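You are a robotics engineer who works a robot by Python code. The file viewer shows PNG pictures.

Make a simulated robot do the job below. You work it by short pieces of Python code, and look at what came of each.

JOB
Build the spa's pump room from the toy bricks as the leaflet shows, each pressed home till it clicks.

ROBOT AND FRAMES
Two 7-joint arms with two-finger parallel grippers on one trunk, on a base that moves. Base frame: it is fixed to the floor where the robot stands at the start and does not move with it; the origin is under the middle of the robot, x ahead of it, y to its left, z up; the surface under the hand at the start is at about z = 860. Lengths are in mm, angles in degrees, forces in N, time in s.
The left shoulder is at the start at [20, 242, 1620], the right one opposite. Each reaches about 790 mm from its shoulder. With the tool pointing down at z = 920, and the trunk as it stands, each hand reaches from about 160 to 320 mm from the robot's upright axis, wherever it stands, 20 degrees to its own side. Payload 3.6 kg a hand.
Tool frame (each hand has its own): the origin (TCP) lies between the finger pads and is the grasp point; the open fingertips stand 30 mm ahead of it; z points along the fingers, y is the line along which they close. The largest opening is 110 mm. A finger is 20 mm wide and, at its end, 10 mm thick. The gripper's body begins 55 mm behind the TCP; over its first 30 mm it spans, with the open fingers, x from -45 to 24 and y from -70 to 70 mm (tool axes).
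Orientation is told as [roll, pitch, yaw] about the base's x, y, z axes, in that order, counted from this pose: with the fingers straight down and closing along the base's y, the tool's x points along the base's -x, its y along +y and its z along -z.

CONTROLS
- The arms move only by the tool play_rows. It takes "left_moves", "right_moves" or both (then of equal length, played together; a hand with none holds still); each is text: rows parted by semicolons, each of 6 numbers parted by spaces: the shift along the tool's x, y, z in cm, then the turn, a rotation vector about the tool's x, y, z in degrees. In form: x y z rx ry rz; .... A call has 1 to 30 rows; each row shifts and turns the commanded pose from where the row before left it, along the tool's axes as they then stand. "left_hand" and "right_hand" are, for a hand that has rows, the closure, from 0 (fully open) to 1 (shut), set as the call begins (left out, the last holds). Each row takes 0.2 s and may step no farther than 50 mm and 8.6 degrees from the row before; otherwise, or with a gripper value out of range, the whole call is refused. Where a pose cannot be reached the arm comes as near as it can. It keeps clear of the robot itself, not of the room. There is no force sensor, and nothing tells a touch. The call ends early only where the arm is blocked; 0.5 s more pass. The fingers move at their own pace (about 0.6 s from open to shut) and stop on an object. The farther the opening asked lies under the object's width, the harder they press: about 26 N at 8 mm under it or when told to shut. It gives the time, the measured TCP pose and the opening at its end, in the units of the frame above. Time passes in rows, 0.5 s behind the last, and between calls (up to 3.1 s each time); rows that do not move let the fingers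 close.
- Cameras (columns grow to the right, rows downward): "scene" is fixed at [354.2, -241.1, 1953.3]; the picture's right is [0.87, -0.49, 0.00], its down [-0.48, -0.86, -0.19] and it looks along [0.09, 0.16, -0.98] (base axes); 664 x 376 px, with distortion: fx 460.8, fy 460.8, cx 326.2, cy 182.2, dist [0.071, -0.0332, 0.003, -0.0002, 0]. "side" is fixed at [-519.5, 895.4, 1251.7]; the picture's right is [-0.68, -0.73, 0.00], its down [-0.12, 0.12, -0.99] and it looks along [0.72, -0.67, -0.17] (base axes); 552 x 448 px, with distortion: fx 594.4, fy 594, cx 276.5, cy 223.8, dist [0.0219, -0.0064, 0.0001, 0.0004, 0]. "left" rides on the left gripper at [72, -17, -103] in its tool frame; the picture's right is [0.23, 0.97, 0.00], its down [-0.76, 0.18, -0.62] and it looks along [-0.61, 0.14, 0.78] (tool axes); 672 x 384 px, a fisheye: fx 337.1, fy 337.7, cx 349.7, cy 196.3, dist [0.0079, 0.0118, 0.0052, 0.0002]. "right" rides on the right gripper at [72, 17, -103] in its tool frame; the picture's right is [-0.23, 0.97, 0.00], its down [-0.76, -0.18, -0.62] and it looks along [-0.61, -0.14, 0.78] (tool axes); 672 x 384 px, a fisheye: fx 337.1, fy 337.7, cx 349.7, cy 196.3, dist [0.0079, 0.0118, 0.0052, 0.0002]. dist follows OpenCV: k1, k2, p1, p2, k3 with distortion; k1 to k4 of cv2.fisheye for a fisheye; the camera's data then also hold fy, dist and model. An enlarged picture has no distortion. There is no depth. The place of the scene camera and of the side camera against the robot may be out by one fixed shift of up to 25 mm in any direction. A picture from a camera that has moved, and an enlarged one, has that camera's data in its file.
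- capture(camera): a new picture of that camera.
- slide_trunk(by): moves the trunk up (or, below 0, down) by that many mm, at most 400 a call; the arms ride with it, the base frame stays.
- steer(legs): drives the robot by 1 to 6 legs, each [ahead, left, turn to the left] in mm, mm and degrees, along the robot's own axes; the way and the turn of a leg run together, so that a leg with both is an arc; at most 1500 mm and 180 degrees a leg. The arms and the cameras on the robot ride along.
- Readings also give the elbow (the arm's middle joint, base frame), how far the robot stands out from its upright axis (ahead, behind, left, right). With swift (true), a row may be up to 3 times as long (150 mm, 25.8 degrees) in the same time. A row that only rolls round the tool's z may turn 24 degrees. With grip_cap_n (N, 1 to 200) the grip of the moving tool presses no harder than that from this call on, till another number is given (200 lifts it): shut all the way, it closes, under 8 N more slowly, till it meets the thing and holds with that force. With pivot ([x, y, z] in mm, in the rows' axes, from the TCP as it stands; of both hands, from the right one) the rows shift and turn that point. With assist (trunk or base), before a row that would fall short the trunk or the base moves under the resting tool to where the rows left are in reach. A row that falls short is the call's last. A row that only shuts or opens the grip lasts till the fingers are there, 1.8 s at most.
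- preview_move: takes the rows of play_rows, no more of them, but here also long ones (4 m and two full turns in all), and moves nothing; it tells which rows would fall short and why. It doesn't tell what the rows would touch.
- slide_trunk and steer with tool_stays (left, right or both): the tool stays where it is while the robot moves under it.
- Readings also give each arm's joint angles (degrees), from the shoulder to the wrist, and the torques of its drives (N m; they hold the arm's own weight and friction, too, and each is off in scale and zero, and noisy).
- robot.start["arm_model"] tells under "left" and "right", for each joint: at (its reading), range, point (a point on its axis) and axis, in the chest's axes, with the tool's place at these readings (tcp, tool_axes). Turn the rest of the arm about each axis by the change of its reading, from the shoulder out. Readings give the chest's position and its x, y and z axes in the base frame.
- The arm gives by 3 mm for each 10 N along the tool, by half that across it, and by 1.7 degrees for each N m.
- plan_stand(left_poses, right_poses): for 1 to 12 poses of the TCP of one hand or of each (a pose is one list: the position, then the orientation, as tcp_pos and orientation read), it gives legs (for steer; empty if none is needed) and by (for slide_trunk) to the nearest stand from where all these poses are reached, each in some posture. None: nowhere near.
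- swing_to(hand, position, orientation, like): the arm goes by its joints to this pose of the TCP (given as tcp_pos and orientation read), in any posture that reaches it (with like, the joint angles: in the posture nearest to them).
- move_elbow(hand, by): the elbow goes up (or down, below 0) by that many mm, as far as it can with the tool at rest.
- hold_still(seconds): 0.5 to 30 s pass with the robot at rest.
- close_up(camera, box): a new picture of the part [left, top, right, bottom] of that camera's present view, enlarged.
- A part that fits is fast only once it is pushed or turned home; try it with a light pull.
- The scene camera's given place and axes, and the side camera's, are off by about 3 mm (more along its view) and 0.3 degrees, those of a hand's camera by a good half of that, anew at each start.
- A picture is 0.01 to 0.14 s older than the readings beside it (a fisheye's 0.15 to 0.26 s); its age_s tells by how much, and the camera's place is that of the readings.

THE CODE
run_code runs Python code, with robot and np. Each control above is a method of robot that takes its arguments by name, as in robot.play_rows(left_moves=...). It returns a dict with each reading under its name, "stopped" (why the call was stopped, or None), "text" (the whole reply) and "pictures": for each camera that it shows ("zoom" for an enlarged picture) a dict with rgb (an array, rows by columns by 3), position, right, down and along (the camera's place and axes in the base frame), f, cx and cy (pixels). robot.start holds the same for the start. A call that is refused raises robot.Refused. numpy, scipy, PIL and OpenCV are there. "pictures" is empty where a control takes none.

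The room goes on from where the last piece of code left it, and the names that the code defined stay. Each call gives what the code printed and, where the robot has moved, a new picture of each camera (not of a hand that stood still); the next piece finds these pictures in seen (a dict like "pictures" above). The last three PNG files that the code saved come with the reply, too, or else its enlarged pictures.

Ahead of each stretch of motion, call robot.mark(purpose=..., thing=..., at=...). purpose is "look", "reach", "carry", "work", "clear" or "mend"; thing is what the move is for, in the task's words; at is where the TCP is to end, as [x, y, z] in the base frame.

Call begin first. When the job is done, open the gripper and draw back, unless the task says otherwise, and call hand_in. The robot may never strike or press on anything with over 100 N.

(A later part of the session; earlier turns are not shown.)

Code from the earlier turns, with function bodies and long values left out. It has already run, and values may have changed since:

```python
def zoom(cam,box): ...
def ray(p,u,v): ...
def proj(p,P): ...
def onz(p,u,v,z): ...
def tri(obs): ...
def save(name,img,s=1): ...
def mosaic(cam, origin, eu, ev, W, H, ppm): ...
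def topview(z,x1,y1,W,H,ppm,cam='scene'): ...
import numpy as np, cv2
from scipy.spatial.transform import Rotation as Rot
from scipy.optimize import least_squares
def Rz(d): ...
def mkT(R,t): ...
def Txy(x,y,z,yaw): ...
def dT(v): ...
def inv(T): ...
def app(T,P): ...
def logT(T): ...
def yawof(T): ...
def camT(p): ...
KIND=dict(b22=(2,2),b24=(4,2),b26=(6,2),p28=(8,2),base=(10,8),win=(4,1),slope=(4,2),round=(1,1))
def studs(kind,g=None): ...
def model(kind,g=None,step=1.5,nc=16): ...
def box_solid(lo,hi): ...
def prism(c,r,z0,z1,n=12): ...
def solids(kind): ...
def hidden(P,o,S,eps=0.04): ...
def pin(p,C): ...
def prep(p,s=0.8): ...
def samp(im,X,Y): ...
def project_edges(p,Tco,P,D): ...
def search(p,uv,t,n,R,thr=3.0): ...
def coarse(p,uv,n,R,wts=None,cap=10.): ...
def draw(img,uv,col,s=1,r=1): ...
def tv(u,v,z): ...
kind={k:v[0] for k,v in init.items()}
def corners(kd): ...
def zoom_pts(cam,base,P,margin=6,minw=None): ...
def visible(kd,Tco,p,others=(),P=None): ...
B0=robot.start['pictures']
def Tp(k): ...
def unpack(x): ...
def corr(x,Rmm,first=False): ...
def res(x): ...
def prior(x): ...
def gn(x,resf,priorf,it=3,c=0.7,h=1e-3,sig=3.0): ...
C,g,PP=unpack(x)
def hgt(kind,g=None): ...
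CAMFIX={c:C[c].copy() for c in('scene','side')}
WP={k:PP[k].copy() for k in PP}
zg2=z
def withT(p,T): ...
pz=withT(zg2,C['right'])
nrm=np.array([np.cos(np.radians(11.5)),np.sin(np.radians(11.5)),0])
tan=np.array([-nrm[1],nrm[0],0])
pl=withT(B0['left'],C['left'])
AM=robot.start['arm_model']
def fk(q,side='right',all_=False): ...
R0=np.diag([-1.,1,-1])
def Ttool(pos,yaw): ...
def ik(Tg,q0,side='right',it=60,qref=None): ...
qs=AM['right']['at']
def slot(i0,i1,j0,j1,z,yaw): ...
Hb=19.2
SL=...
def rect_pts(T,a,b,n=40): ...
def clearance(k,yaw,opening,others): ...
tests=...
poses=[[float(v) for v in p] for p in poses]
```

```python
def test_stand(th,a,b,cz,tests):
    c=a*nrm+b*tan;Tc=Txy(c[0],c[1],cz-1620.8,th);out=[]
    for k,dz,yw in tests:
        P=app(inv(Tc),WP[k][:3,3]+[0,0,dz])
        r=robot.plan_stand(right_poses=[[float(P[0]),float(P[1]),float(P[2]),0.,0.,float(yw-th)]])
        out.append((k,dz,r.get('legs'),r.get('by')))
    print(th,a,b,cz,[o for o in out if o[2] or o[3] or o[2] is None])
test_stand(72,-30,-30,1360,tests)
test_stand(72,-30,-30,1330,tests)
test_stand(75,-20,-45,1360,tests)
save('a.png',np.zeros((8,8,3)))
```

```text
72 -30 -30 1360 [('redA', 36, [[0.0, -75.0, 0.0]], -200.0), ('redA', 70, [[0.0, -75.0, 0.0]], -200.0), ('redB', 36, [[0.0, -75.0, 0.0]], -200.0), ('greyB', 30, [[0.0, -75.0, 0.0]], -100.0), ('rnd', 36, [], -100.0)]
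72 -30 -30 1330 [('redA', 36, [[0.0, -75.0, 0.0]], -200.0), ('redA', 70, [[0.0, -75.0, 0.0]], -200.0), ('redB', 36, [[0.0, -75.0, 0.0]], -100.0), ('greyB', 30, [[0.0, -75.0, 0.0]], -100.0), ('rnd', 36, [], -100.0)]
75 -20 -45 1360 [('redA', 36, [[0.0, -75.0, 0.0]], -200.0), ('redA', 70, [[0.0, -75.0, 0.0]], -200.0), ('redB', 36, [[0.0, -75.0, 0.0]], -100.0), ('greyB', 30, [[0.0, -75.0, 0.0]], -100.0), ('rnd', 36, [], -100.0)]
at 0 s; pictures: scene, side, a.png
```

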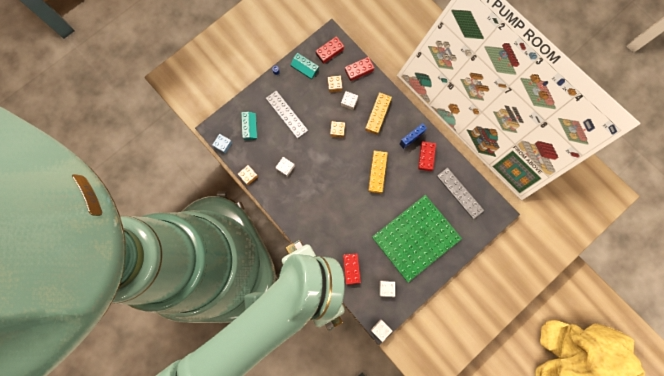

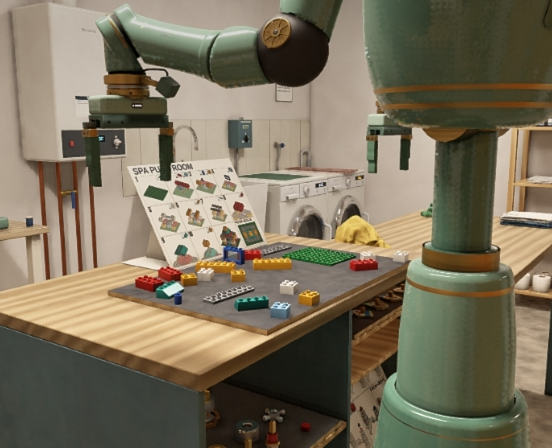

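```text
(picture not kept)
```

```python
def rows_from(T0,Ts):
    out=[];T=T0
    for Tn in Ts:
        v=logT(inv(T)@Tn);out.append('%.4f %.4f %.4f %.4f %.4f %.4f'%(*(v[:3]/10),*v[3:]));T=Tn
    return '; '.join(out)
def Tread(r,side='right'):
    o=r[side+'_orientation'];return mkT(Rot.from_euler('xyz',o,degrees=True).as_matrix()@R0,r[side+'_tcp_pos'])
Tstart=Tread(robot.start)
def prev_stand(th,a,b,cz,seq):
    c=a*nrm+b*tan;Tc=Txy(c[0],c[1],cz-1620.8,th)
    Ts=[inv(Tc)@Ttool(WP[k][:3,3]+[0,0,dz],yw) for k,dz,yw in seq]
    r=robot.preview_move(right_moves=rows_from(Tstart,Ts));print(seq,'\n  ',r['text'])
for seq in [[('orB',100,30),('redD',100,66),('redD',36,66),('plate',100,8),('redC',100,52),('redC',36,52),('plate',100,8)],
  [('orB',100,30),('plate',100,8),('lb',90,31),('lb',36,31),('plate',100,98)],
  [('orB',100,30),('plate',100,8),('orC',80,12),('orC',36,12)],
  [('orB',100,30),('plate',160,8),('redA',80,7),('redA',36,7)],
  [('orB',100,30),('plate',160,98),('redB',80,86),('redB',36,86)],
  [('orB',100,30),('plate',160,8),('greyB',80,-81),('greyB',30,-81)],
  [('orB',100,30),('plate',160,8),('greyB',80,99),('greyB',30,99)],
  [('orB',100,30),('plate',120,8),('whD',80,16),('whD',36,16)]]:
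    prev_stand(72,-30,-30,1350,seq)
save('a.png',np.zeros((8,8,3)))
```

```text
[('orB', 100, 30), ('redD', 100, 66), ('redD', 36, 66), ('plate', 100, 8), ('redC', 100, 52), ('redC', 36, 52), ('plate', 100, 8)] 
   every row is in reach
[('orB', 100, 30), ('plate', 100, 8), ('lb', 90, 31), ('lb', 36, 31), ('plate', 100, 98)] 
   every row is in reach
[('orB', 100, 30), ('plate', 100, 8), ('orC', 80, 12), ('orC', 36, 12)] 
   every row is in reach
[('orB', 100, 30), ('plate', 160, 8), ('redA', 80, 7), ('redA', 36, 7)] 
   every row is in reach
[('orB', 100, 30), ('plate', 160, 98), ('redB', 80, 86), ('redB', 36, 86)] 
   every row is in reach
[('orB', 100, 30), ('plate', 160, 8), ('greyB', 80, -81), ('greyB', 30, -81)] 
   every row is in reach
[('orB', 100, 30), ('plate', 160, 8), ('greyB', 80, 99), ('greyB', 30, 99)] 
   every row is in reach
[('orB', 100, 30), ('plate', 120, 8), ('whD', 80, 16), ('whD', 36, 16)] 
   every row is in reach
at 0 s; pictures: scene, side, a.png
```

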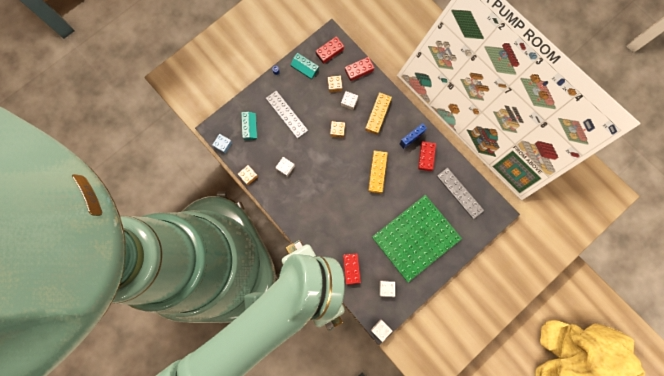

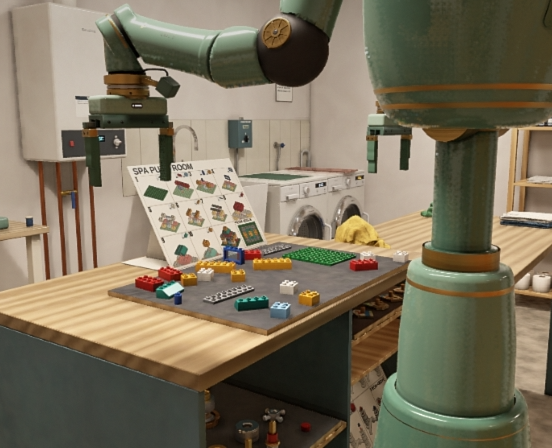

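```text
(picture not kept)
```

```python
def nominal_X():
    R=camT(B0['right'])[:3,:3];Rt=Tstart[:3,:3]
    return mkT(Rt.T@R,[72,17,-103.])
X0=nominal_X();print(X0.round(4));print(logT(inv(Tstart)@camT(B0['right'])),logT(inv(Tstart)@C['right']))
def tool_cam(Xc,base=None):
    return withT(base or B0['right'],Xc)
tiles=[];ZF=[]
for s in(-1,1):
    P=np.array([[sx*12,s*y,z] for sx in(-1,1) for y in(53,67) for z in(10,32)],float)
    z=zoom_pts('right',tool_cam(X0),P);ZF.append(z)
    im=z['rgb'].astype(np.float32);im=np.clip(255*(im/255)**0.55,0,255).astype(np.uint8)
    Q=np.array([[sx*10,s*y,zz] for sx in(-1,1) for y in(55,65) for zz in(30,20,10)],float)
    draw(im,pin(z,app(inv(X0),Q)),(255,0,255),1,2);tiles.append(im);print(z['f'],im.shape)
save('a.png',np.hstack(tiles))
```

```text
[[  -0.23   -0.76   -0.61   72.  ]
 [   0.97   -0.18   -0.14   17.  ]
 [   0.     -0.62    0.78 -103.  ]
 [   0.      0.      0.      1.  ]]
[  73.1    17.42 -104.53  -27.44  -34.58   98.73] [  74.78   16.65 -103.72  -27.5   -34.24   98.92]
2449.7 (672, 672, 3)
2192.6 (672, 672, 3)
at 0 s; pictures: a.png
```

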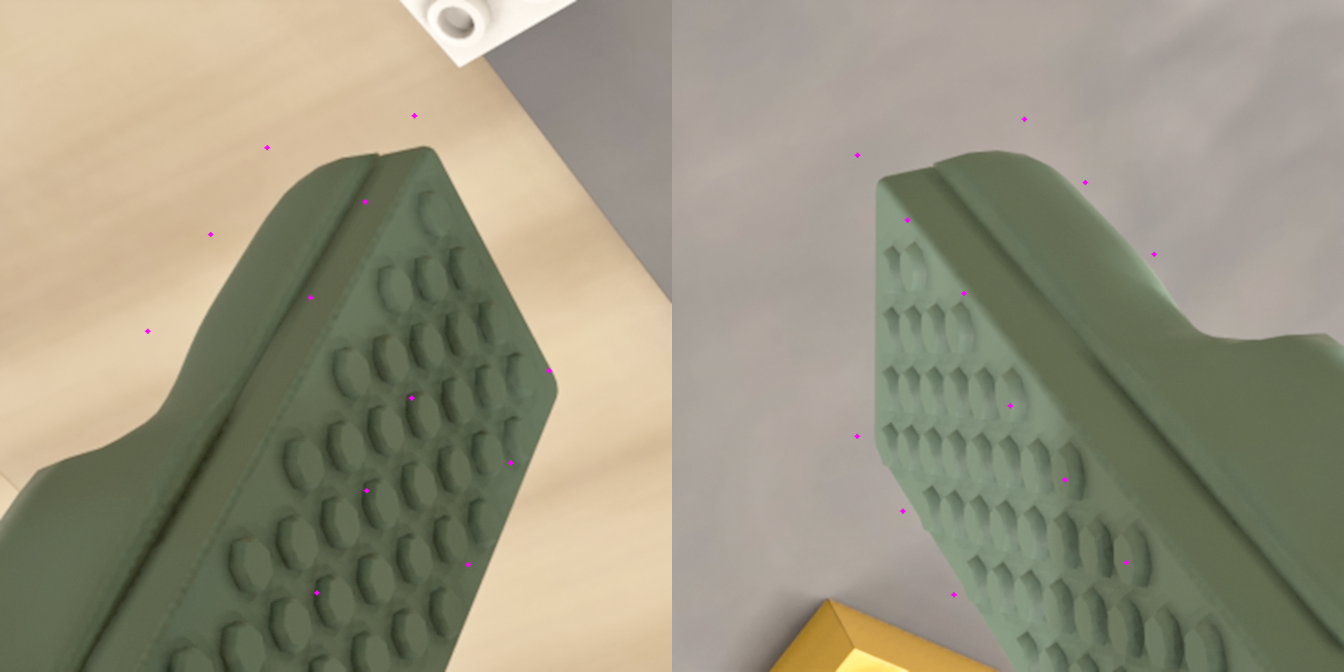

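```python
def fres(v):
    X=X0.copy();X[:3,3]+=v[:3];X[:3,:3]=Rot.from_rotvec(np.radians(v[3:6])).as_matrix()@X0[:3,:3];w,y=v[6:8];Xi=inv(X);r=[]
    for z,s,pts in[(ZF[0],-1,[(432,145),(560,388)]),(ZF[1],1,[(205,177),(204,453)])]:
        uv=pin(z,app(Xi,np.array([[w,s*y,30],[-w,s*y,30]])));r+=list(((uv-pts)/2).ravel())
    for z,s,sx,q in[(ZF[0],-1,1,(135,660)),(ZF[0],-1,-1,(445,672)),(ZF[1],1,1,(605,672))]:
        uv=pin(z,app(Xi,np.array([[sx*w,s*y,30],[sx*w,s*y,0]])));d=uv[1]-uv[0];d/=np.linalg.norm(d);e=q-uv[0];r.append((d[0]*e[1]-d[1]*e[0])/4)
    return np.r_[r,v[:3]/1.7,v[3:6]/0.2,(w-9.8)/0.4,(y-55.3)/0.4]
s=least_squares(fres,np.r_[np.zeros(6),10,55]);print(s.x,s.fun)
X=X0.copy();X[:3,3]+=s.x[:3];X[:3,:3]=Rot.from_rotvec(np.radians(s.x[3:6])).as_matrix()@X0[:3,:3]
Tw=C['right']@inv(X);print('tool in W',logT(Tw@inv(mkT(R0,[0,0,0]))),'read',logT(Tstart@inv(mkT(R0,[0,0,0]))))
LOG=[]
def brief(r):
    LOG.append({k:v for k,v in r.items() if k!='pictures'})
    print('t',r['clock'],'stop',r['stopped'],'tcp',r['right_tcp_pos'],r['right_orientation'],'w',r['right_width'],'q',r['right_joint angles'],'chest',r['chest position'])
robot.mark(purpose='reach',thing='light blue 2x2 brick',at=[290,150,910])
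r=robot.steer(legs=[[-42,-16,72]]);brief(r);print(r['text'])
```

```text
[ 0.54 -1.01  0.19 -0.1   0.36  0.04  9.77 55.31] [-0.88 -1.42  0.25  1.08  0.48  0.33  0.4  -1.02  1.2  -0.19 -1.47  0.31 -0.59  0.11 -0.52  1.78  0.22 -0.08  0.02]
tool in W [ 332.21 -239.6  1156.01    0.1    -0.2    -0.01] read [ 334.1 -240.6 1154.9   -0.1    0.     0. ]
t 3.6 stop None tcp [311.3, 205.2, 1154.5] [0.1, -0.1, 71.2] w 110.1 q [0.2, 9.0, -8.1, 103.5, 54.9, -128.0, 55.8] chest [-24.9, -33.8, 1620.8]
clock: 3.6
left_tcp_pos: [-337.3, 406.5, 1176.2]
left_orientation: [-0.1, 0.2, 71.2]
left_width: 109.8
left_joint angles: [-1.5, 20.7, 17.6, 98.3, 66.7, -128.5, 32.5]
left_joint torques: [7.32, 8.65, 1.85, 7.23, 0.22, -0.1, 0.13]
left_elbow: [-350.3, 116.4, 1332.0]
right_tcp_pos: [311.3, 205.2, 1154.5]
right_orientation: [0.1, -0.1, 71.2]
right_width: 110.1
right_joint angles: [0.2, 9.0, -8.1, 103.5, 54.9, -128.0, 55.8]
right_joint torques: [7.31, 1.0, 1.29, 6.37, -0.02, -0.04, -0.01]
right_elbow: [264.4, -77.9, 1312.6]
trunk travel left (down, up): [-733.0, 30.0]
robot x, y, heading: [-22.9, -36.4, 71.2]
stands out: [393.0, 324.0, 508.0, 343.0]
chest position: [-24.9, -33.8, 1620.8]
chest axes: [[0.3212, 0.947, -0.0008], [-0.947, 0.3212, -0.0004], [-0.0001, 0.0009, 1.0]]
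at 4 s; pictures: scene, right, left, side
```

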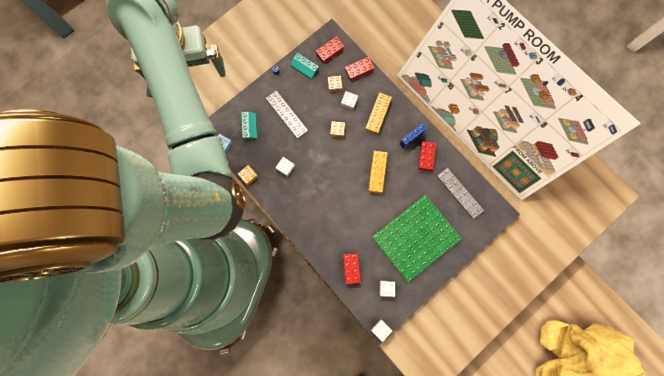

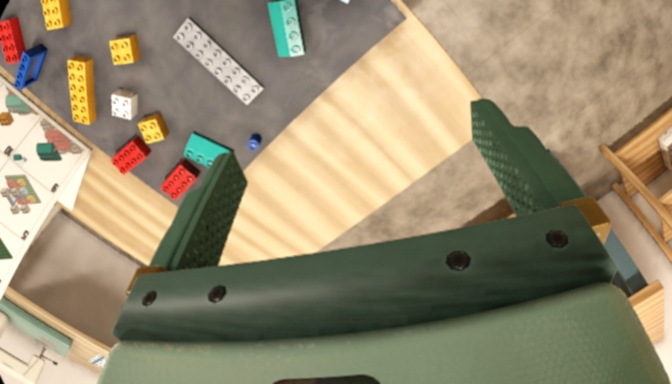

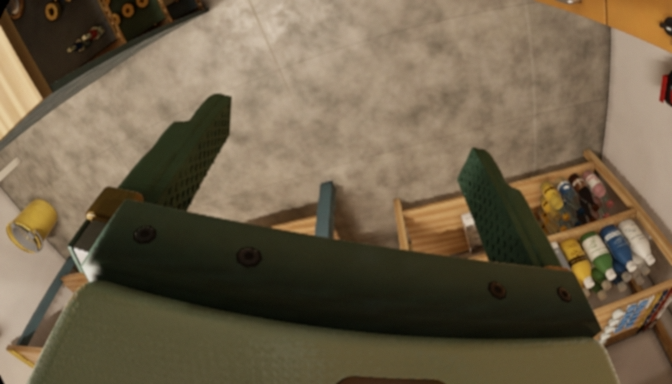

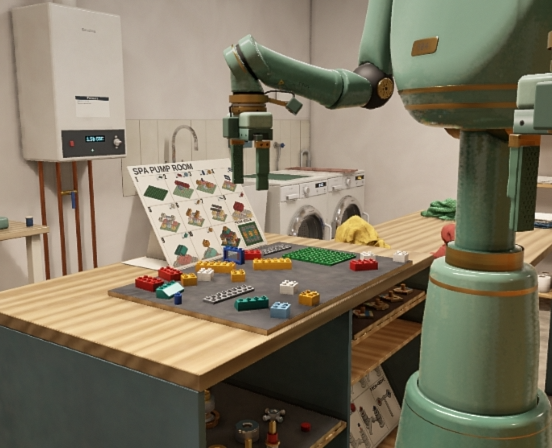

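```python
lib3=r'''
MC={}
def cmodel(kd):
    if kd not in MC: MC[kd]=(model(kd,step=1.2 if kd!='base' else 1.5,nc=12 if kd!='base' else 8),solids(kd))
    return MC[kd]
def hand_solids(w):
    S=[box_solid([-45,-72,-90],[25,72,-53])]
    for s in(-1,1):
        for y0,y1,z0,z1 in[(w/2-0.2,w/2+11,-60,30.6),(w/2-0.2,w/2+17,-60,4)]:
            a,b=sorted([s*y0,s*y1]);S.append(box_solid([-10.8,a,z0],[10.8,b,z1]))
    return S
def group_points(g,T,pics,occ):
    # g: list of (kind, pose in group); T: group in camera; occ: [(pose in camera, solids)]
    Ps=[];Ds=[];Ks=[];Is=[];o=inv(T)[:3,3]
    for i,(kd,Tl) in enumerate(g):
        (P,D,K),S=cmodel(kd);P=app(Tl,P);D=D@Tl[:3,:3].T
        Ps.append(P);Ds.append(D);Ks.append(K);Is.append(np.full(len(P),i))
    P,D,K,I=map(np.concatenate,(Ps,Ds,Ks,Is))
    C=app(T,P);keep=np.zeros(len(P),bool)
    for p in pics:
        uv=pin(p,C);h,w=p['rgb'].shape[:2];keep|=(C[:,2]>20)&(uv[:,0]>6)&(uv[:,0]<w-7)&(uv[:,1]>6)&(uv[:,1]<h-7)
    P,D,K,I=P[keep],D[keep],K[keep],I[keep]
    for Tc,S,eps in [(T@Tl,cmodel(kd)[1],0.04) for kd,Tl in g]+[(a,b,-0.3) for a,b in occ]:
        Tr=inv(Tc)@T;hid=hidden(app(Tr,P),inv(Tc)[:3,3],S,eps)
        P,D,K,I=P[~hid],D[~hid],K[~hid],I[~hid]
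    return P,D,K,I
def fit_group(g,T,pics,occ=(),R0mm=4.,sig=(3,3,3,1.5,1.5,1.5),ranges=(1.5,1.0,0.6,0.4,0.3),cen=None,sw=0.5,Tprior=None):
    # returns the group's pose in the camera; the prior holds in the group's own axes about cen
    T=T.copy();Tp=T.copy() if Tprior is None else Tprior;sig=np.array(sig,float)
    P,D,K,I=group_points(g,T,pics,occ)
    if len(P)<20: return None,dict(n=len(P))
    Cn=mkT(np.eye(3),P.mean(0) if cen is None else cen)
    if R0mm>0:
        p=pics[0];uv,t,n,dep=project_edges(p,T,P,D);ppm=p['f']/np.median(dep);k=max(1,len(P)//900)
        s,q=coarse(p,uv[::k],n[::k],R0mm*ppm)
        T[:3,3]+=np.r_[s/ppm,0]
        P,D,K,I=group_points(g,T,pics,occ)
    for it,Rmm in enumerate(ranges):
        if it==2: P,D,K,I=group_points(g,T,pics,occ)
        Js=[];rs=[];ws=[];ms=[];ids=[]
        for p in pics:
            uv,t,n,dep=project_edges(p,T,P,D);h,w=p['rgb'].shape[:2]
            m=(uv[:,0]>6)&(uv[:,0]<w-7)&(uv[:,1]>6)&(uv[:,1]<h-7)
            if m.sum()<5: continue
            ppm=p['f']/np.median(dep[m]);off,st,ok=search(p,uv[m],t[m],n[m],max(2.,Rmm*ppm))
            idx=np.where(m)[0][ok];J=np.zeros((len(idx),6))
            for a in range(6):
                e=np.zeros(6);e[a]=1e-3
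                J[:,a]=((pin(p,app(T@Cn@dT(e)@inv(Cn),P[idx]))-uv[idx])*n[idx]).sum(1)/1e-3
            sc=max(0.5,ppm*0.07)
            Js.append(J/sc);rs.append(-off[ok]/sc);ws.append(np.where(K[idx]>=3,sw,1.)**2*np.minimum(1,st[ok]/12));ms.append(-off[ok]/ppm);ids.append(idx)
        J,r,w0,mm,ids=map(np.concatenate,(Js,rs,ws,ms,ids))
        pr=logT(inv(Cn)@inv(Tp)@T@Cn)/sig;dx=np.zeros(6)
        for k in range(10):
            cc=max(1.,2.**(3-k*0.5-it));w=w0/(1+((r+J@dx)/cc)**2)/9
            Hs=J.T@(J*w[:,None])+np.diag(1/sig**2);dx=-np.linalg.solve(Hs,J.T@(w*r)+pr/sig)
        T=T@Cn@dT(dx)@inv(Cn)
    return T,dict(n=len(P),inl=round(float((np.abs(r+J@dx)<1.5).sum()/len(r)),2),med=round(float(np.median(np.abs(mm))),3),sd=np.sqrt(np.diag(np.linalg.inv(Hs))).round(2),P=P,K=K,I=I)
def info(d): return {k:v for k,v in d.items() if k not in('P','K','I')}
def overlay(p,items,s=1.0,r=0.8):
    im=cv2.resize(p['rgb'],None,fx=s,fy=s,interpolation=cv2.INTER_CUBIC) if s!=1 else p['rgb'].copy()
    for T,d,col in items:
        C=app(T,d['P']);draw(im,pin(p,C[C[:,2]>20]),col,s,r)
    return im
def hzoom(Pc,cam='right',margin=8):
    # enlarged picture of the hand camera round points given in the camera's frame
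    return zoom_pts(cam,withT(B0[cam],np.eye(4)),Pc,margin)
'''
open('lib.py','a').write(lib3);exec(lib3)
def locate(Tw_guess,names,w,R0mm=6):
    Tcw=inv(Tw_guess@X)
    g=[(kind[k],WP[k]) for k in names]
    pics=[hzoom(np.concatenate([app(Tcw@WP[k],corners(kind[k])) for k in names]))]
    pics+=[hzoom(app(Tcw@WP[k],corners(kind[k]))) for k in names]
    pics=[p for p in pics if p is not None]
    T,d=fit_group(g,Tcw,pics,[(inv(X),hand_solids(w))],R0mm=R0mm)
    return inv(T),d,pics
def show(T): return logT(T@inv(mkT(R0,[0,0,0])))[:3].round(2),Rot.from_matrix(T[:3,:3]@R0.T).as_euler('xyz',degrees=True).round(2)
CAL=[(Tread(robot.start),C['right'].copy())]
Tr=Tread(r);Cw,d,pics=locate(Tr,['greyA','orB','whA','orA','longA','tealB','redB'],110);print(info(d),show(Cw@inv(X)),show(Tr));CAL.append((Tr,Cw))
r=robot.slide_trunk(by=-205);brief(r)
Tr=Tread(r);Cw,d,pics=locate(Tr,['greyA','tealB'],110);print(info(d),show(Cw@inv(X)),show(Tr))
save('a.png',overlay(pics[0],[(inv(Cw),d,(255,0,255))]))
```

```text
{'n': 3082, 'inl': 0.88, 'med': 0.089, 'sd': array([0.03, 0.01, 0.05, 0.01, 0.02, 0.  ])} (array([ 310.87,  204.16, 1155.92]), array([ 0.12, -0.2 , 71.28])) (array([ 311.3,  205.2, 1154.5]), array([ 0.1, -0.1, 71.2]))
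t 6.7 stop None tcp [312.2, 203.9, 949.1] [0.1, -0.1, 71.1] w 110.1 q [-0.5, -3.4, 2.7, 105.1, 43.5, -129.7, 43.2] chest [-21.7, -26.8, 1414.1]
{'n': 1023, 'inl': 0.93, 'med': 0.058, 'sd': array([0.05, 0.02, 0.08, 0.03, 0.04, 0.02])} (array([310.81, 204.7 , 952.5 ]), array([ 0.27, -0.2 , 71.21])) (array([312.2, 203.9, 949.1]), array([ 0.1, -0.1, 71.1]))
at 7 s; pictures: scene, right, left, side, a.png
```

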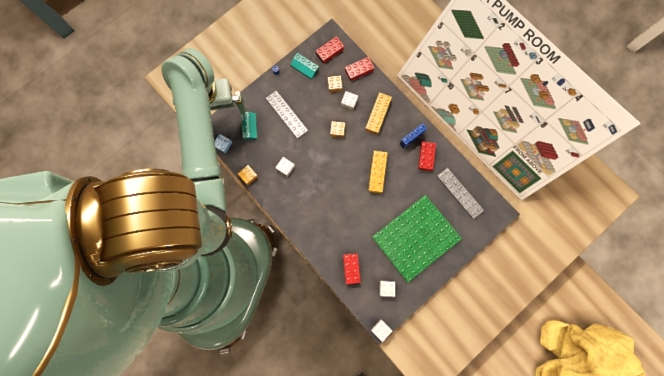

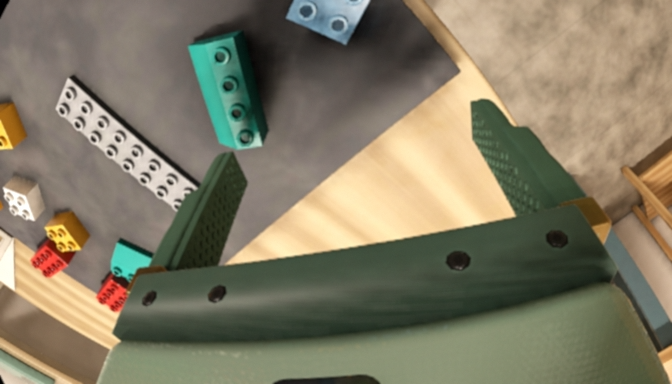

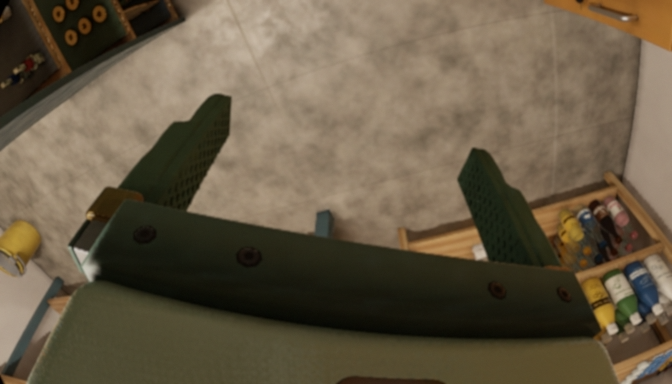

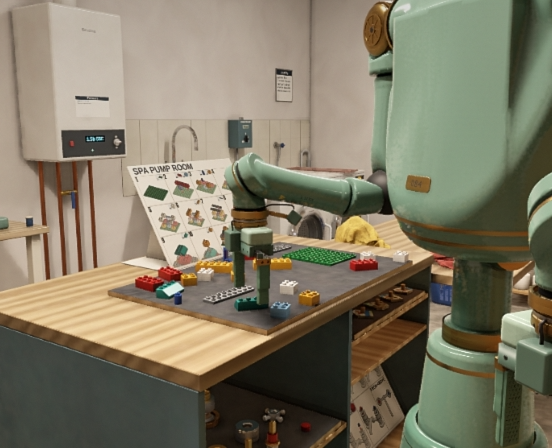

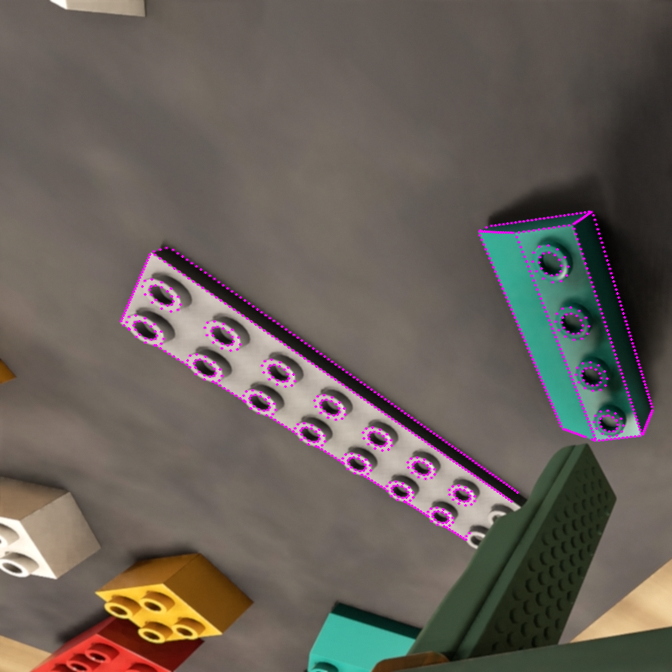

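```python
lib4=r'''
def smooth(x):
    x=np.clip(x,0,1);return x*x*(3-2*x)
def bez(a,b,c,n=60):
    t=np.linspace(0,1,n)[:,None];return (1-t)**2*a+2*t*(1-t)*b+t*t*c
def seg(a,b,n=60): return a+np.linspace(0,1,n)[:,None]*(b-a)
def arc_path(T0,T1,zc,h0=0,h1=0,dyaw=None,vmax=42.,wmax=8.0,acc=14.,vend=5.):
    # straight up by h0, over at height zc, straight down the last h1; the hand turns on the way
    p0=T0[:3,3];p1=T1[:3,3];ez=np.array([0,0,1.])
    zc=max(zc,p0[2]+h0,p1[2]+h1)
    a=p0+h0*ez;d=p1+h1*ez;b=np.r_[p0[:2],zc];c=np.r_[p1[:2],zc];L=np.linalg.norm(c-b);u=(c-b)/max(L,1e-9)
    r0=min(L/2,2.2*(zc-a[2]));r1=min(L/2,2.2*(zc-d[2]))
    P=np.vstack([seg(p0,a),bez(a,b,b+u*r0),seg(b+u*r0,c-u*r1,120),bez(c-u*r1,c,d),seg(d,p1)])
    if dyaw is None: dyaw=(yawT(T1)-yawT(T0)+180)%360-180
    dl=np.r_[0,np.linalg.norm(np.diff(P,axis=0),axis=1)];m=dl.copy();m[:60]=0;m[-60:]=0
    lam=np.cumsum(m)/max(m.sum(),1e-9);lam=0.6*lam+0.4*smooth(lam)
    Rres=Rot.from_matrix((Rz(dyaw)@T0[:3,:3]).T@T1[:3,:3]).as_rotvec()
    s=np.cumsum(dl);S=s[-1]
    v=np.minimum(vmax,np.minimum(np.sqrt(6.**2+2*acc*s),np.sqrt(vend**2+2*acc*0.7*(S-s))))
    dt=np.maximum(dl/v,np.abs(np.r_[0,np.diff(lam)])*(abs(dyaw)+np.degrees(np.linalg.norm(Rres)))/wmax)
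    tt=np.cumsum(dt)+np.arange(len(dt))*1e-9;n=int(np.ceil(tt[-1]));out=[]
    for k in range(1,n+1):
        t=tt[-1]*k/n;p=[np.interp(t,tt,P[:,i]) for i in range(3)];l=np.interp(t,tt,lam)
        out.append(mkT(Rz(dyaw*l)@T0[:3,:3]@Rot.from_rotvec(Rres*l).as_matrix(),p))
    out[-1]=T1.copy()
    return out
def yawT(T): return yawof(mkT(T[:3,:3]@R0.T,[0,0,0]))
def boxpts(lo,hi,st=3.):
    g=[np.linspace(lo[i],hi[i],max(2,int((hi[i]-lo[i])/st)+1)) for i in range(3)]
    P=np.stack(np.meshgrid(*g,indexing='ij'),-1).reshape(-1,3)
    return P[((np.abs(P-lo)<1e-9)|(np.abs(P-hi)<1e-9)).any(1)]
def hand_pts(w):
    P=[boxpts([-45,-72,-85],[24,72,-55],10)]
    for s in(-1,1):
        for y0,y1,z0,z1 in[(w/2,w/2+10,0,30),(w/2,w/2+16,-55,2)]:
            a,b=sorted([s*y0,s*y1]);P.append(boxpts([-10,a,z0],[10,b,z1],3 if z1>10 else 5))
    return np.concatenate(P)
def path_clear(Ts,w,skip=(),held=None):
    # least gap of the hand (and the held piece) to the other pieces along a path
    P=hand_pts(w)
    if held is not None:
        kd,Th=held;nx,ny=KIND[kd];P=np.vstack([P,app(Th,boxpts([-nx*8+.2,-ny*8+.2,0],[nx*8-.2,ny*8-.2,hgt(kd)]))])
    TT=[]
    for A,B in zip(Ts[:-1],Ts[1:]):
        v=logT(inv(A)@B);TT+=[A@dT(v*f) for f in(0,.25,.5,.75)]
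    TT.append(Ts[-1]);best={}
    for i,T in enumerate(TT):
        Q=app(T,P)
        for k in WP:
            if k in skip or np.linalg.norm(WP[k][:2,3]-T[:2,3])>220: continue
            nx,ny=KIND[kind[k]];h=hgt(kind[k]);L=app(inv(WP[k]),Q)
            q=np.abs(L-[0,0,h/2])-[nx*8-.2,ny*8-.2,h/2]
            d=(np.linalg.norm(np.maximum(q,0),axis=1)+np.minimum(q.max(1),0)).min()
            q=np.abs(L-[0,0,h+2.2])-[nx*8-3.3,ny*8-3.3,2.2]
            d=min(d,(np.linalg.norm(np.maximum(q,0),axis=1)+np.minimum(q.max(1),0)).min())
            if d<best.get(k,(12,))[0]: best[k]=(round(float(d),1),i/4)
    return best
def play(Ts,width=None,wait=0,**kw):
    global Tcmd,last
    Ts=[Tcmd]*wait+list(Ts);rows=rows_from(Tcmd,Ts)
    a=dict(right_moves=rows,**kw)
    if width is not None: a['right_hand']=float(np.clip(1-width/110.,0,1))
    r=robot.play_rows(**a);Tcmd=Ts[-1].copy();last=r;brief(r);LOG[-1]['Tcmd']=Tcmd.copy()
    print('   rows',len(Ts),'read-cmd',(np.array(r['right_tcp_pos'])-Tcmd[:3,3]).round(1),(show(Tread(r))[1]-show(Tcmd)[1]).round(2))
    if r['stopped']: print(r['text'][:600])
    return r
def preview(Ts):
    t=robot.preview_move(right_moves=rows_from(Tcmd,Ts))['text']
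    if 'every row is in reach' not in t: print('PREVIEW',t)
    return 'every row is in reach' in t
'''
open('lib.py','a').write(lib4);exec(lib4)
CAL.append((Tr,Cw))
Tcmd=mkT(Rot.from_euler('xyz',[0.05,-0.08,71.15],degrees=True).as_matrix()@R0,(Cw@inv(X))[:3,3])
Tg=Ttool(WP['lb'][:3,3]+[0,0,37.5],31.2)
Ts=arc_path(Tcmd,Tg,Tcmd[2,3],0,24)
print(len(Ts),[ (*T[:3,3].round(),round(yawT(T))) for T in Ts]);print(path_clear([Tcmd]+Ts,46))
if preview(Ts):
    play(Ts,46)
    Cw,d,pics=locate(Tcmd,['lb','tealB'],46,R0mm=4);print(info(d),show(Cw@inv(X)),show(Tcmd))
    save('a.png',overlay(pics[1],[(inv(Cw),d,(255,0,255))]))
```

```text
8 [(np.float64(307.0), np.float64(195.0), np.float64(953.0), 66), (np.float64(302.0), np.float64(184.0), np.float64(953.0), 59), (np.float64(298.0), np.float64(174.0), np.float64(952.0), 52), (np.float64(294.0), np.float64(165.0), np.float64(951.0), 45), (np.float64(290.0), np.float64(155.0), np.float64(947.0), 38), (np.float64(288.0), np.float64(150.0), np.float64(933.0), 31), (np.float64(288.0), np.float64(150.0), np.float64(918.0), 31), (np.float64(288.0), np.float64(150.0), np.float64(910.0), 31)]
{'lb': (7.2, 8.0)}
t 8.7 stop None tcp [289.5, 148.6, 906.1] [-0.2, -0.1, 31.4] w 45.8 q [-11.9, -2.1, 0.7, 107.4, 36.4, -115.8, 77.1] chest [-22.0, -26.7, 1414.1]
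   rows 8 read-cmd [ 1.7 -1.3 -3.6] [-0.2 -0.1  0.2]
{'n': 311, 'inl': 0.8, 'med': 0.038, 'sd': array([0.06, 0.02, 0.1 , 0.13, 0.07, 0.08])} (array([286.59, 150.53, 909.15]), array([-0.41, -0.04, 31.13])) (array([287.76, 149.93, 909.72]), array([ 0. ,  0. , 31.2]))
at 9 s; pictures: scene, right, side, a.png
```

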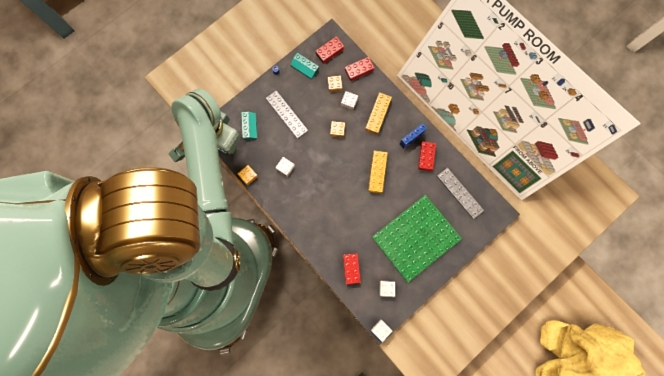

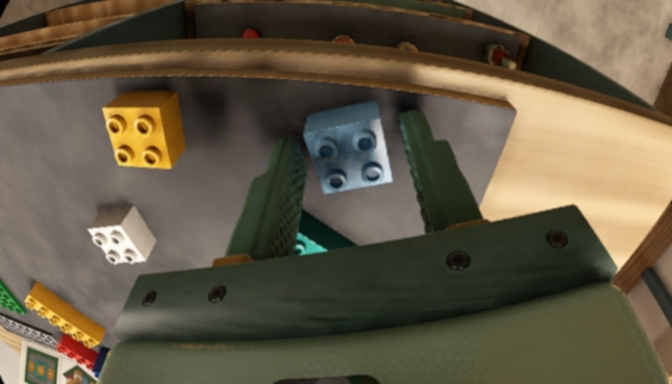

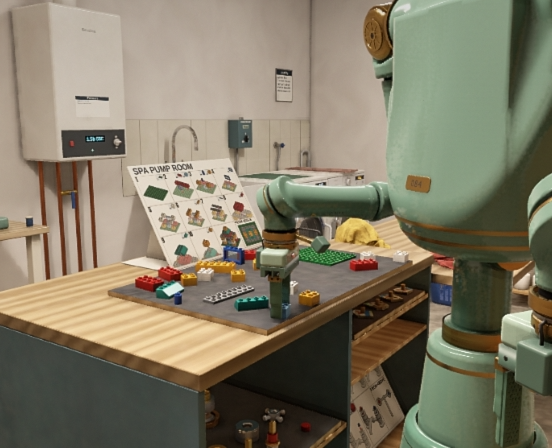

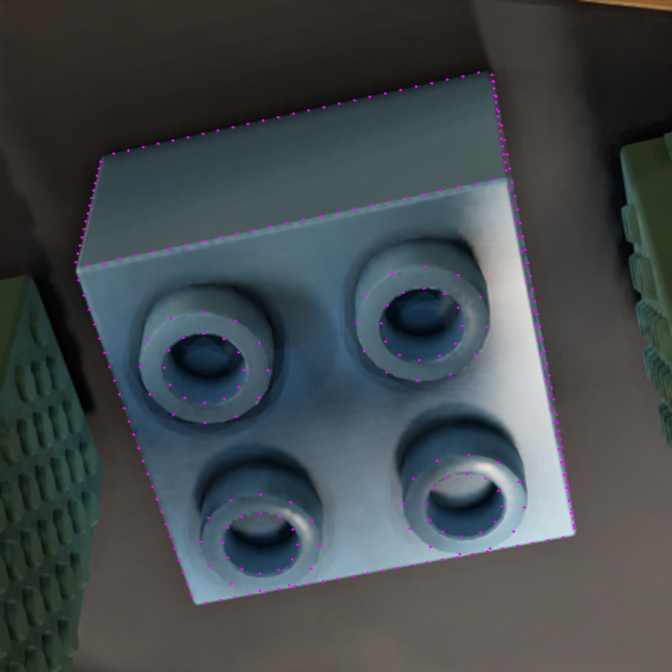

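```python
def fmt(T): return np.r_[T[:3,3],Rot.from_matrix(T[:3,:3]).as_euler('xyz',degrees=True)].round(2)
CAL.append((Tread(last),Cw))
Tt=Cw@inv(X);Hold=inv(Tt)@WP['lb'];print('brick in tool',fmt(mkT(R0,[0,0,0])@Hold))
BUILT=[]
def sym_near(Ttarget,Tref,kd):
    # the turn of a symmetric piece that is nearest to Tref
    n=dict(b22=4,slope=1,round=360).get(kd,2)
    c=[Ttarget@Txy(0,0,0,360/n*i) for i in range(n)]
    return min(c,key=lambda T:Rot.from_matrix(T[:3,:3].T@Tref[:3,:3]).magnitude())
def tool_for(slotname,k,Hold,yaw,dz=0,off=(0,0)):
    Tb=WP['plate']@Txy(off[0],off[1],dz,0)@SL[slotname]
    Tb=sym_near(Tb,Ttool([0,0,0],yaw)@Hold,kind[k])
    return Ttool(Tb[:3,3]-(Ttool([0,0,0],yaw)@Hold)[:3,3],yaw)
Hn=Hold.copy();Hn[1,3]=0
Th=tool_for('lb','lb',Hn,yawof(WP['plate']),12)
Ts=arc_path(Tcmd,Th,958,10,6);print(len(Ts),show(Th),path_clear([Tcmd]+Ts,32,skip=['lb'],held=('b22',Hn)))
if preview(Ts):
    robot.mark(purpose='carry',thing='light blue 2x2 brick',at=[float(v) for v in Th[:3,3]-[0,0,12]])
    play(Ts,0,wait=2)
def structure(): return [('base',np.eye(4))]+[(kind[k],T) for k,T in BUILT]
def measure(k,Hold,Tt,w,R0p=5,R0h=3,pic=True,sigh=(2,2,2,2,2,2)):
    Xi=inv(X);Tcb=Xi@Hold;Tcp=inv(Tt@X)@WP['plate'];g=structure()
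    hs=(Xi,hand_solids(w))
    Pb=app(Tcb,corners(kind[k]));pb=[hzoom(Pb,margin=10)]
    if KIND[kind[k]][0]>=4:
        nx=KIND[kind[k]][0]
        for s in(-1,1):
            cc=corners('b22')+[s*(nx*8-16),0,0];cc[:,2]*=(hgt(kind[k])+4)/23.;pb.append(hzoom(app(Tcb,cc),margin=8))
    pb=[p for p in pb if p is not None]
    Tcb,db=fit_group([(kind[k],np.eye(4))],Tcb,pb,[hs],R0mm=R0h,sig=sigh)
    occ=[hs,(Tcb,cmodel(kind[k])[1])]
    P,_,_,_=group_points(g,Tcp,[dict(f=250,cx=350,cy=200,rgb=np.zeros((400,700,3)))],occ)
    Pc=app(Tcp,P);pp=[hzoom(Pc,margin=4)]
    uv=Pc[:,:2]/Pc[:,2:];mid=np.median(uv,axis=0)
    for m in(uv[:,0]<mid[0],uv[:,0]>=mid[0]):
        if m.sum()>20: pp.append(hzoom(Pc[m],margin=4))
    Tcp,dp=fit_group(g,Tcp,pp,occ,R0mm=R0p)
    print('   held',info(db),'\n   plate',info(dp))
    if pic: save('a.png',np.hstack([overlay(pb[0],[(Tcb,db,(255,0,255)),(Tcp,dp,(0,255,255))]),overlay(pp[0],[(Tcb,db,(255,0,255)),(Tcp,dp,(0,255,255))],r=0.5)]))
    return Tcb,Tcp
def report(k,slotname,Tcb,Tcp):
    Tb=inv(Tcp)@Tcb;Tg=sym_near(SL[slotname],Tb,kind[k])
    e=np.r_[Tb[:3,3]-Tg[:3,3],Rot.from_matrix(Tb[:3,:3]@Tg[:3,:3].T).as_rotvec(degrees=True)]
    Tt=WP['plate']@inv(Tcp)@inv(X)
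    print('   piece - slot (plate axes)',e.round(2),'| in tool',fmt(mkT(R0,[0,0,0])@X@Tcb),'| tool',*show(Tt),'tool-cmd',(Tt[:3,3]-Tcmd[:3,3]).round(2))
    return e
Tcb,Tcp=measure('lb',Hn,Tcmd,32);e=report('lb','lb',Tcb,Tcp)
```

```text
brick in tool [   0.67   -0.85  -36.93   -0.41   -0.03 -179.94]
16 (array([ 572.68, -249.49,  927.56]), array([0.  , 0.  , 8.64])) {'plate': (7.8, 16.0)}
t 13.0 stop None tcp [575.1, -249.6, 925.4] [-0.5, -0.1, 9.0] w 30.6 q [-38.2, 22.9, 58.6, 80.6, 73.2, -94.6, 32.1] chest [-22.4, -28.3, 1414.9]
   rows 18 read-cmd [ 2.4 -0.1 -2.2] [-0.5  -0.1   0.36]
   held {'n': 214, 'inl': 0.93, 'med': 0.017, 'sd': array([0.09, 0.04, 0.16, 0.25, 0.15, 0.18])} 
   plate {'n': 1002, 'inl': 0.86, 'med': 0.058, 'sd': array([0.02, 0.03, 0.05, 0.06, 0.06, 0.02])}
   piece - slot (plate axes) [ 1.55 -0.01 12.4  -0.31 -0.03  0.29] | in tool [  0.19  -0.13 -37.58   0.04  -0.16 179.95] | tool [ 574.52 -248.9   928.61] [-0.28 -0.18  8.98] tool-cmd [1.84 0.58 1.05]
at 13 s; pictures: scene, right, side, a.png
```

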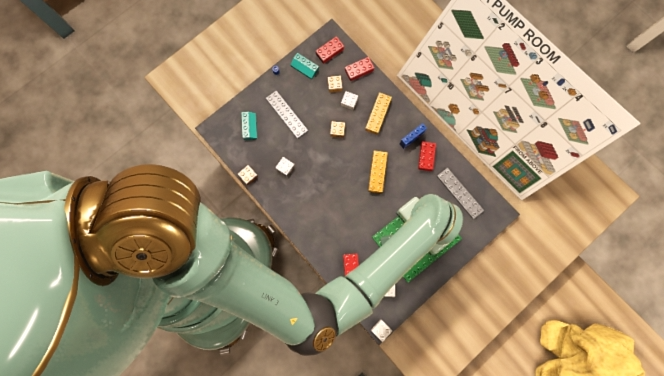

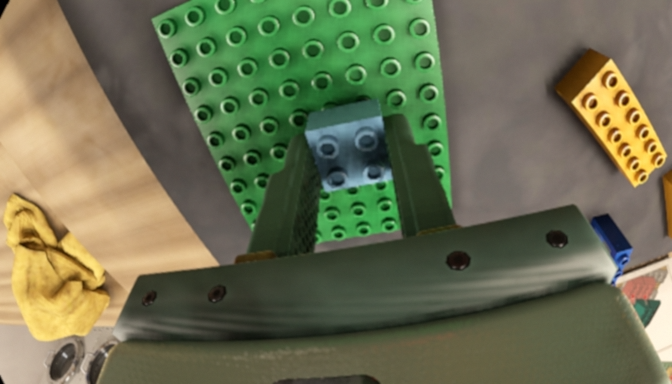

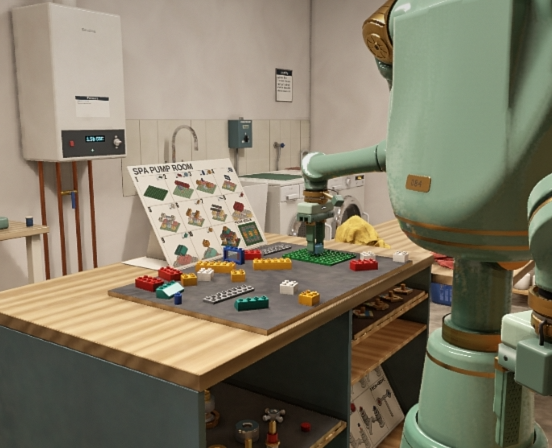

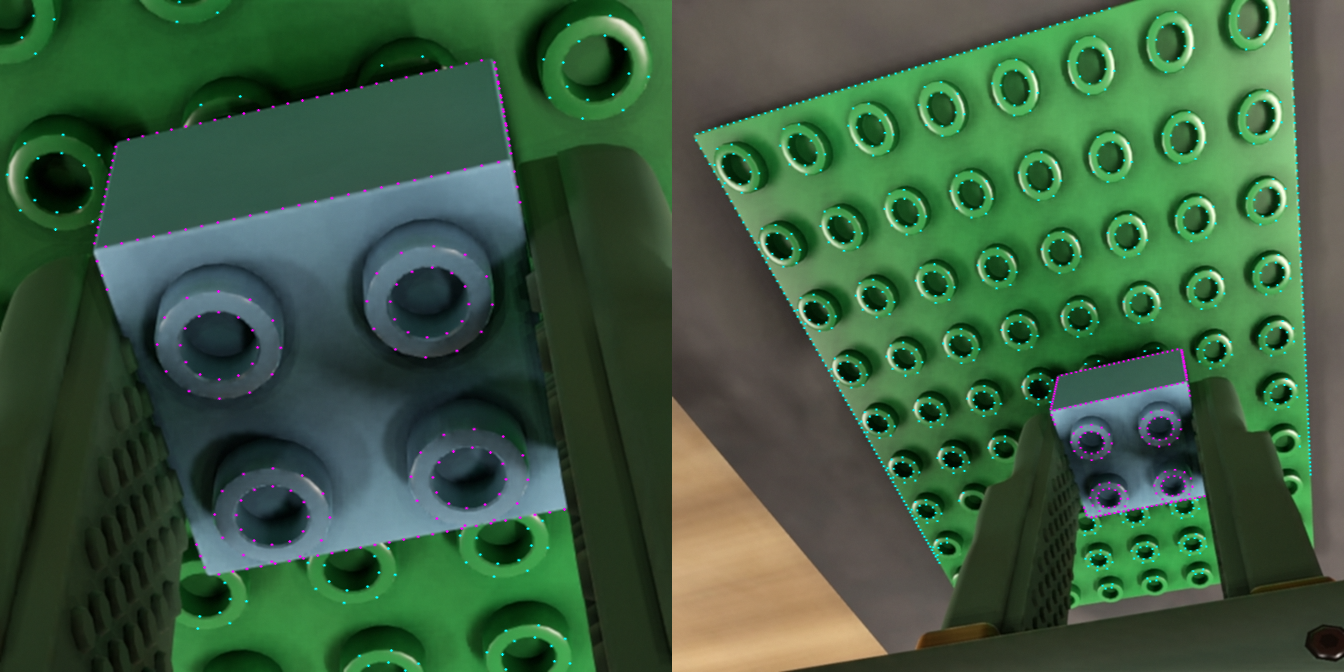

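```python
lib5=r'''
def fit_views(g,T,views,sig=(3,3,3,1.5,1.5,1.5),ranges=(1.0,0.6,0.4,0.3),sw=0.6,Tprior=None,cen=None):
    # T: group in a common frame; views: (common frame in camera, pics, occluders in camera, weight)
    T=T.copy();Tp=T.copy() if Tprior is None else Tprior;sig=np.array(sig,float);Cn=None
    for it,Rmm in enumerate(ranges):
        if it in(0,2): VP=[group_points(g,Tc@T,pics,occ) for Tc,pics,occ,wt in views]
        if Cn is None: Cn=mkT(np.eye(3),np.concatenate([v[0] for v in VP]).mean(0) if cen is None else cen)
        Js=[];rs=[];ws=[];ms=[];vs=[]
        for vi,((Tc,pics,occ,wt),(P,D,K,I)) in enumerate(zip(views,VP)):
            if len(P)<5: continue
            for p in pics:
                uv,t,n,dep=project_edges(p,Tc@T,P,D);h,w=p['rgb'].shape[:2]
                m=(uv[:,0]>6)&(uv[:,0]<w-7)&(uv[:,1]>6)&(uv[:,1]<h-7)
                if m.sum()<5: continue
                ppm=p['f']/np.median(dep[m]);off,st,ok=search(p,uv[m],t[m],n[m],max(2.,Rmm*ppm))
                idx=np.where(m)[0][ok];J=np.zeros((len(idx),6))
                for a in range(6):
                    e=np.zeros(6);e[a]=1e-3
                    J[:,a]=((pin(p,app(Tc@T@Cn@dT(e)@inv(Cn),P[idx]))-uv[idx])*n[idx]).sum(1)/1e-3
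                sc=max(0.5,ppm*0.07)
                Js.append(J/sc);rs.append(-off[ok]/sc);ws.append(wt*np.where(K[idx]>=3,sw,1.)**2*np.minimum(1,st[ok]/12));ms.append(-off[ok]/ppm);vs.append(np.full(len(idx),vi))
        J,r,w0,mm,vs=map(np.concatenate,(Js,rs,ws,ms,vs))
        pr=logT(inv(Cn)@inv(Tp)@T@Cn)/sig;dx=np.zeros(6)
        for k in range(10):
            cc=max(1.,2.**(2-k*0.5-it));w=w0/(1+((r+J@dx)/cc)**2)/9
            Hs=J.T@(J*w[:,None])+np.diag(1/sig**2);dx=-np.linalg.solve(Hs,J.T@(w*r)+pr/sig)
        T=T@Cn@dT(dx)@inv(Cn)
    return T,dict(n=[len(v[0]) for v in VP],med=[round(float(np.median(np.abs(mm[vs==i]))),3) if (vs==i).any() else None for i in range(len(views))],sd=np.sqrt(np.diag(np.linalg.inv(Hs))).round(2)),VP
def fzoom(cam,Pw,margin=4):
    return zoom_pts(cam,withT(B0[cam],CAMFIX[cam]),Pw,margin)
'''
open('lib.py','a').write(lib5);exec(lib5)
Tb=inv(Tcp)@Tcb;Tt=WP['plate']@inv(Tcp)@inv(X);Ts_=inv(CAMFIX['side'])
ps=[fzoom('side',app(WP['plate'],corners('base')),2)];print(ps[0]['f'])
hsS=(Ts_@Tt,hand_solids(31))
occS=[hsS,(Ts_@WP['plate']@Tb,cmodel('b22')[1])]+[(Ts_@WP[k],cmodel(kind[k])[1]) for k in('longB','redD')]
Tsp,d1,V1=fit_views(structure(),Ts_@WP['plate'],[(np.eye(4),ps,occS,1)],sig=(.5,.5,.5,.03,.03,.1));print(d1,fmt(inv(Ts_@WP['plate'])@Tsp))
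Tb2,d2,V2=fit_views([('b22',np.eye(4))],Tb,[(Tsp,ps,[hsS],1)],sig=(1,1,1,.1,.1,.1));print(d2,fmt(Tb2),fmt(Tb))
pb=[hzoom(app(Tcb,corners('b22')),margin=10)]
Tb3,d3,V3=fit_views([('b22',np.eye(4))],Tb,[(Tcp,pb,[(inv(X),hand_solids(31))],1),(Tsp,ps,[hsS],1)]);print(d3,fmt(Tb3))
im=overlay(ps[0],[(Tsp,dict(P=V1[0][0]),(0,255,255)),(Tsp@Tb,dict(P=V2[0][0]),(255,0,255))],s=3,r=0.7)
save('a.png',im[350:1000])
```

```text
4166.5
{'n': [1471], 'med': [0.115], 'sd': array([0.27, 0.39, 0.11, 0.02, 0.02, 0.07])} [ 0.04  0.04  0.17 -0.01 -0.   -0.01]
{'n': [159], 'med': [0.118], 'sd': array([0.55, 0.8 , 0.23, 0.1 , 0.1 , 0.1 ])} [   1.21   15.94   17.88    0.32    0.04 -179.7 ] [   1.55   15.99   18.8     0.31    0.02 -179.71]
{'n': [212, 154], 'med': [0.02, 0.421], 'sd': array([0.07, 0.04, 0.12, 0.23, 0.15, 0.17])} [   1.55   15.98   18.76    0.3     0.01 -179.69]
at 13 s; pictures: a.png
```

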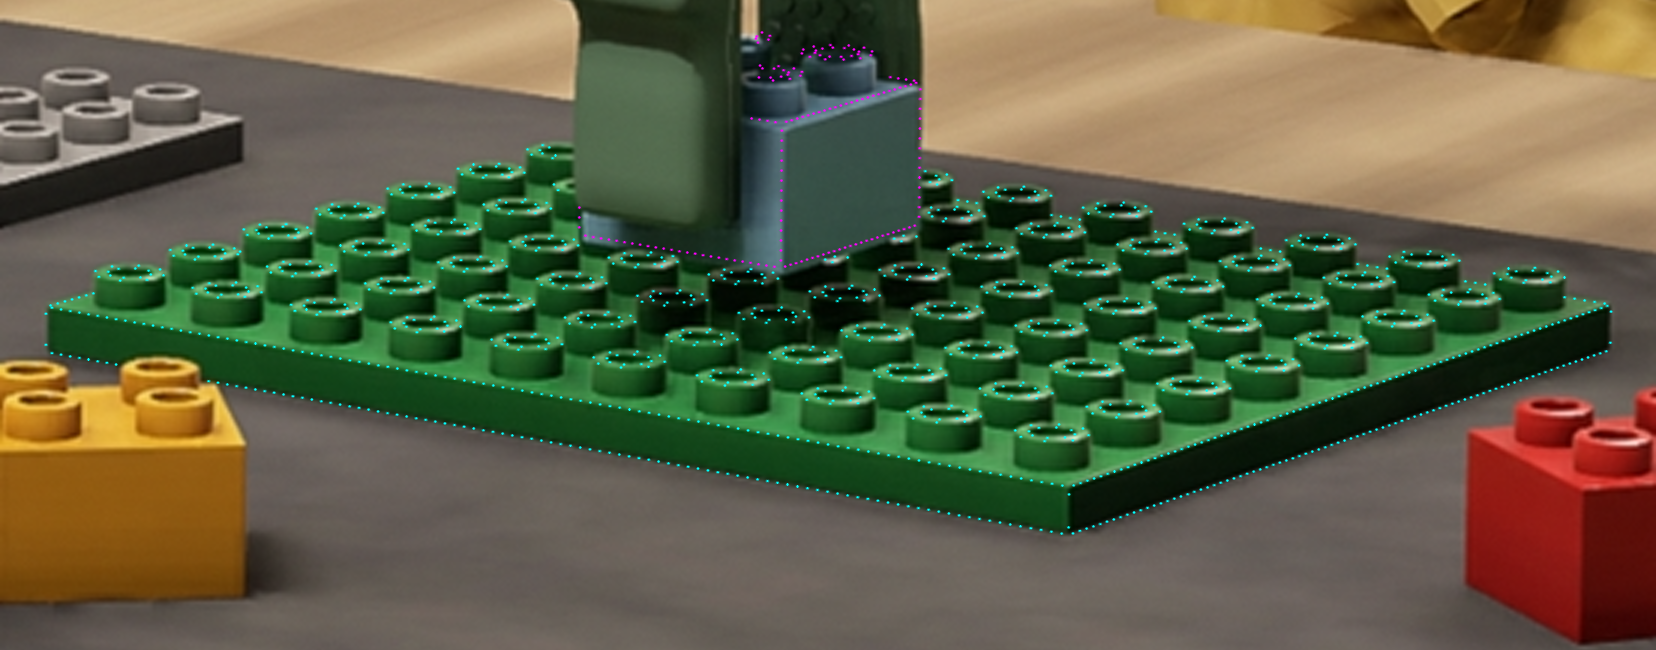

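```python
for i in range(2):
    r_=robot.capture(camera='right');print({k:v for k,v in r_.items() if k not in('pictures',)},r_['pictures']['right']['position'],r_['pictures']['right']['age_s'])
    Tcb,Tcp=measure('lb',X@Tcb,Tcmd,32,pic=False);e=report('lb','lb',Tcb,Tcp)
save('a.png',np.zeros((8,8,3)))
```

```text
{'stopped': None, 'text': 'taken', 'taken': ''} [ 501.5 -242.5 1029. ] 0.225
   held {'n': 214, 'inl': 0.93, 'med': 0.019, 'sd': array([0.09, 0.04, 0.17, 0.25, 0.15, 0.18])} 
   plate {'n': 1002, 'inl': 0.86, 'med': 0.057, 'sd': array([0.02, 0.03, 0.05, 0.06, 0.06, 0.02])}
   piece - slot (plate axes) [ 1.55 -0.02 12.4  -0.34 -0.03  0.29] | in tool [  0.19  -0.15 -37.59   0.06  -0.15 179.94] | tool [ 574.52 -248.9   928.61] [-0.28 -0.18  8.98] tool-cmd [1.84 0.59 1.05]
{'stopped': None, 'text': 'taken', 'taken': ''} [ 501.5 -242.5 1029. ] 0.225
   held {'n': 214, 'inl': 0.92, 'med': 0.019, 'sd': array([0.09, 0.04, 0.17, 0.25, 0.15, 0.18])} 
   plate {'n': 1002, 'inl': 0.86, 'med': 0.058, 'sd': array([0.02, 0.03, 0.05, 0.06, 0.06, 0.02])}
   piece - slot (plate axes) [ 1.55 -0.01 12.4  -0.33 -0.03  0.29] | in tool [  0.19  -0.14 -37.59   0.05  -0.15 179.95] | tool [ 574.52 -248.91  928.61] [-0.27 -0.18  8.98] tool-cmd [1.84 0.58 1.05]
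at 13 s; pictures: a.png
```

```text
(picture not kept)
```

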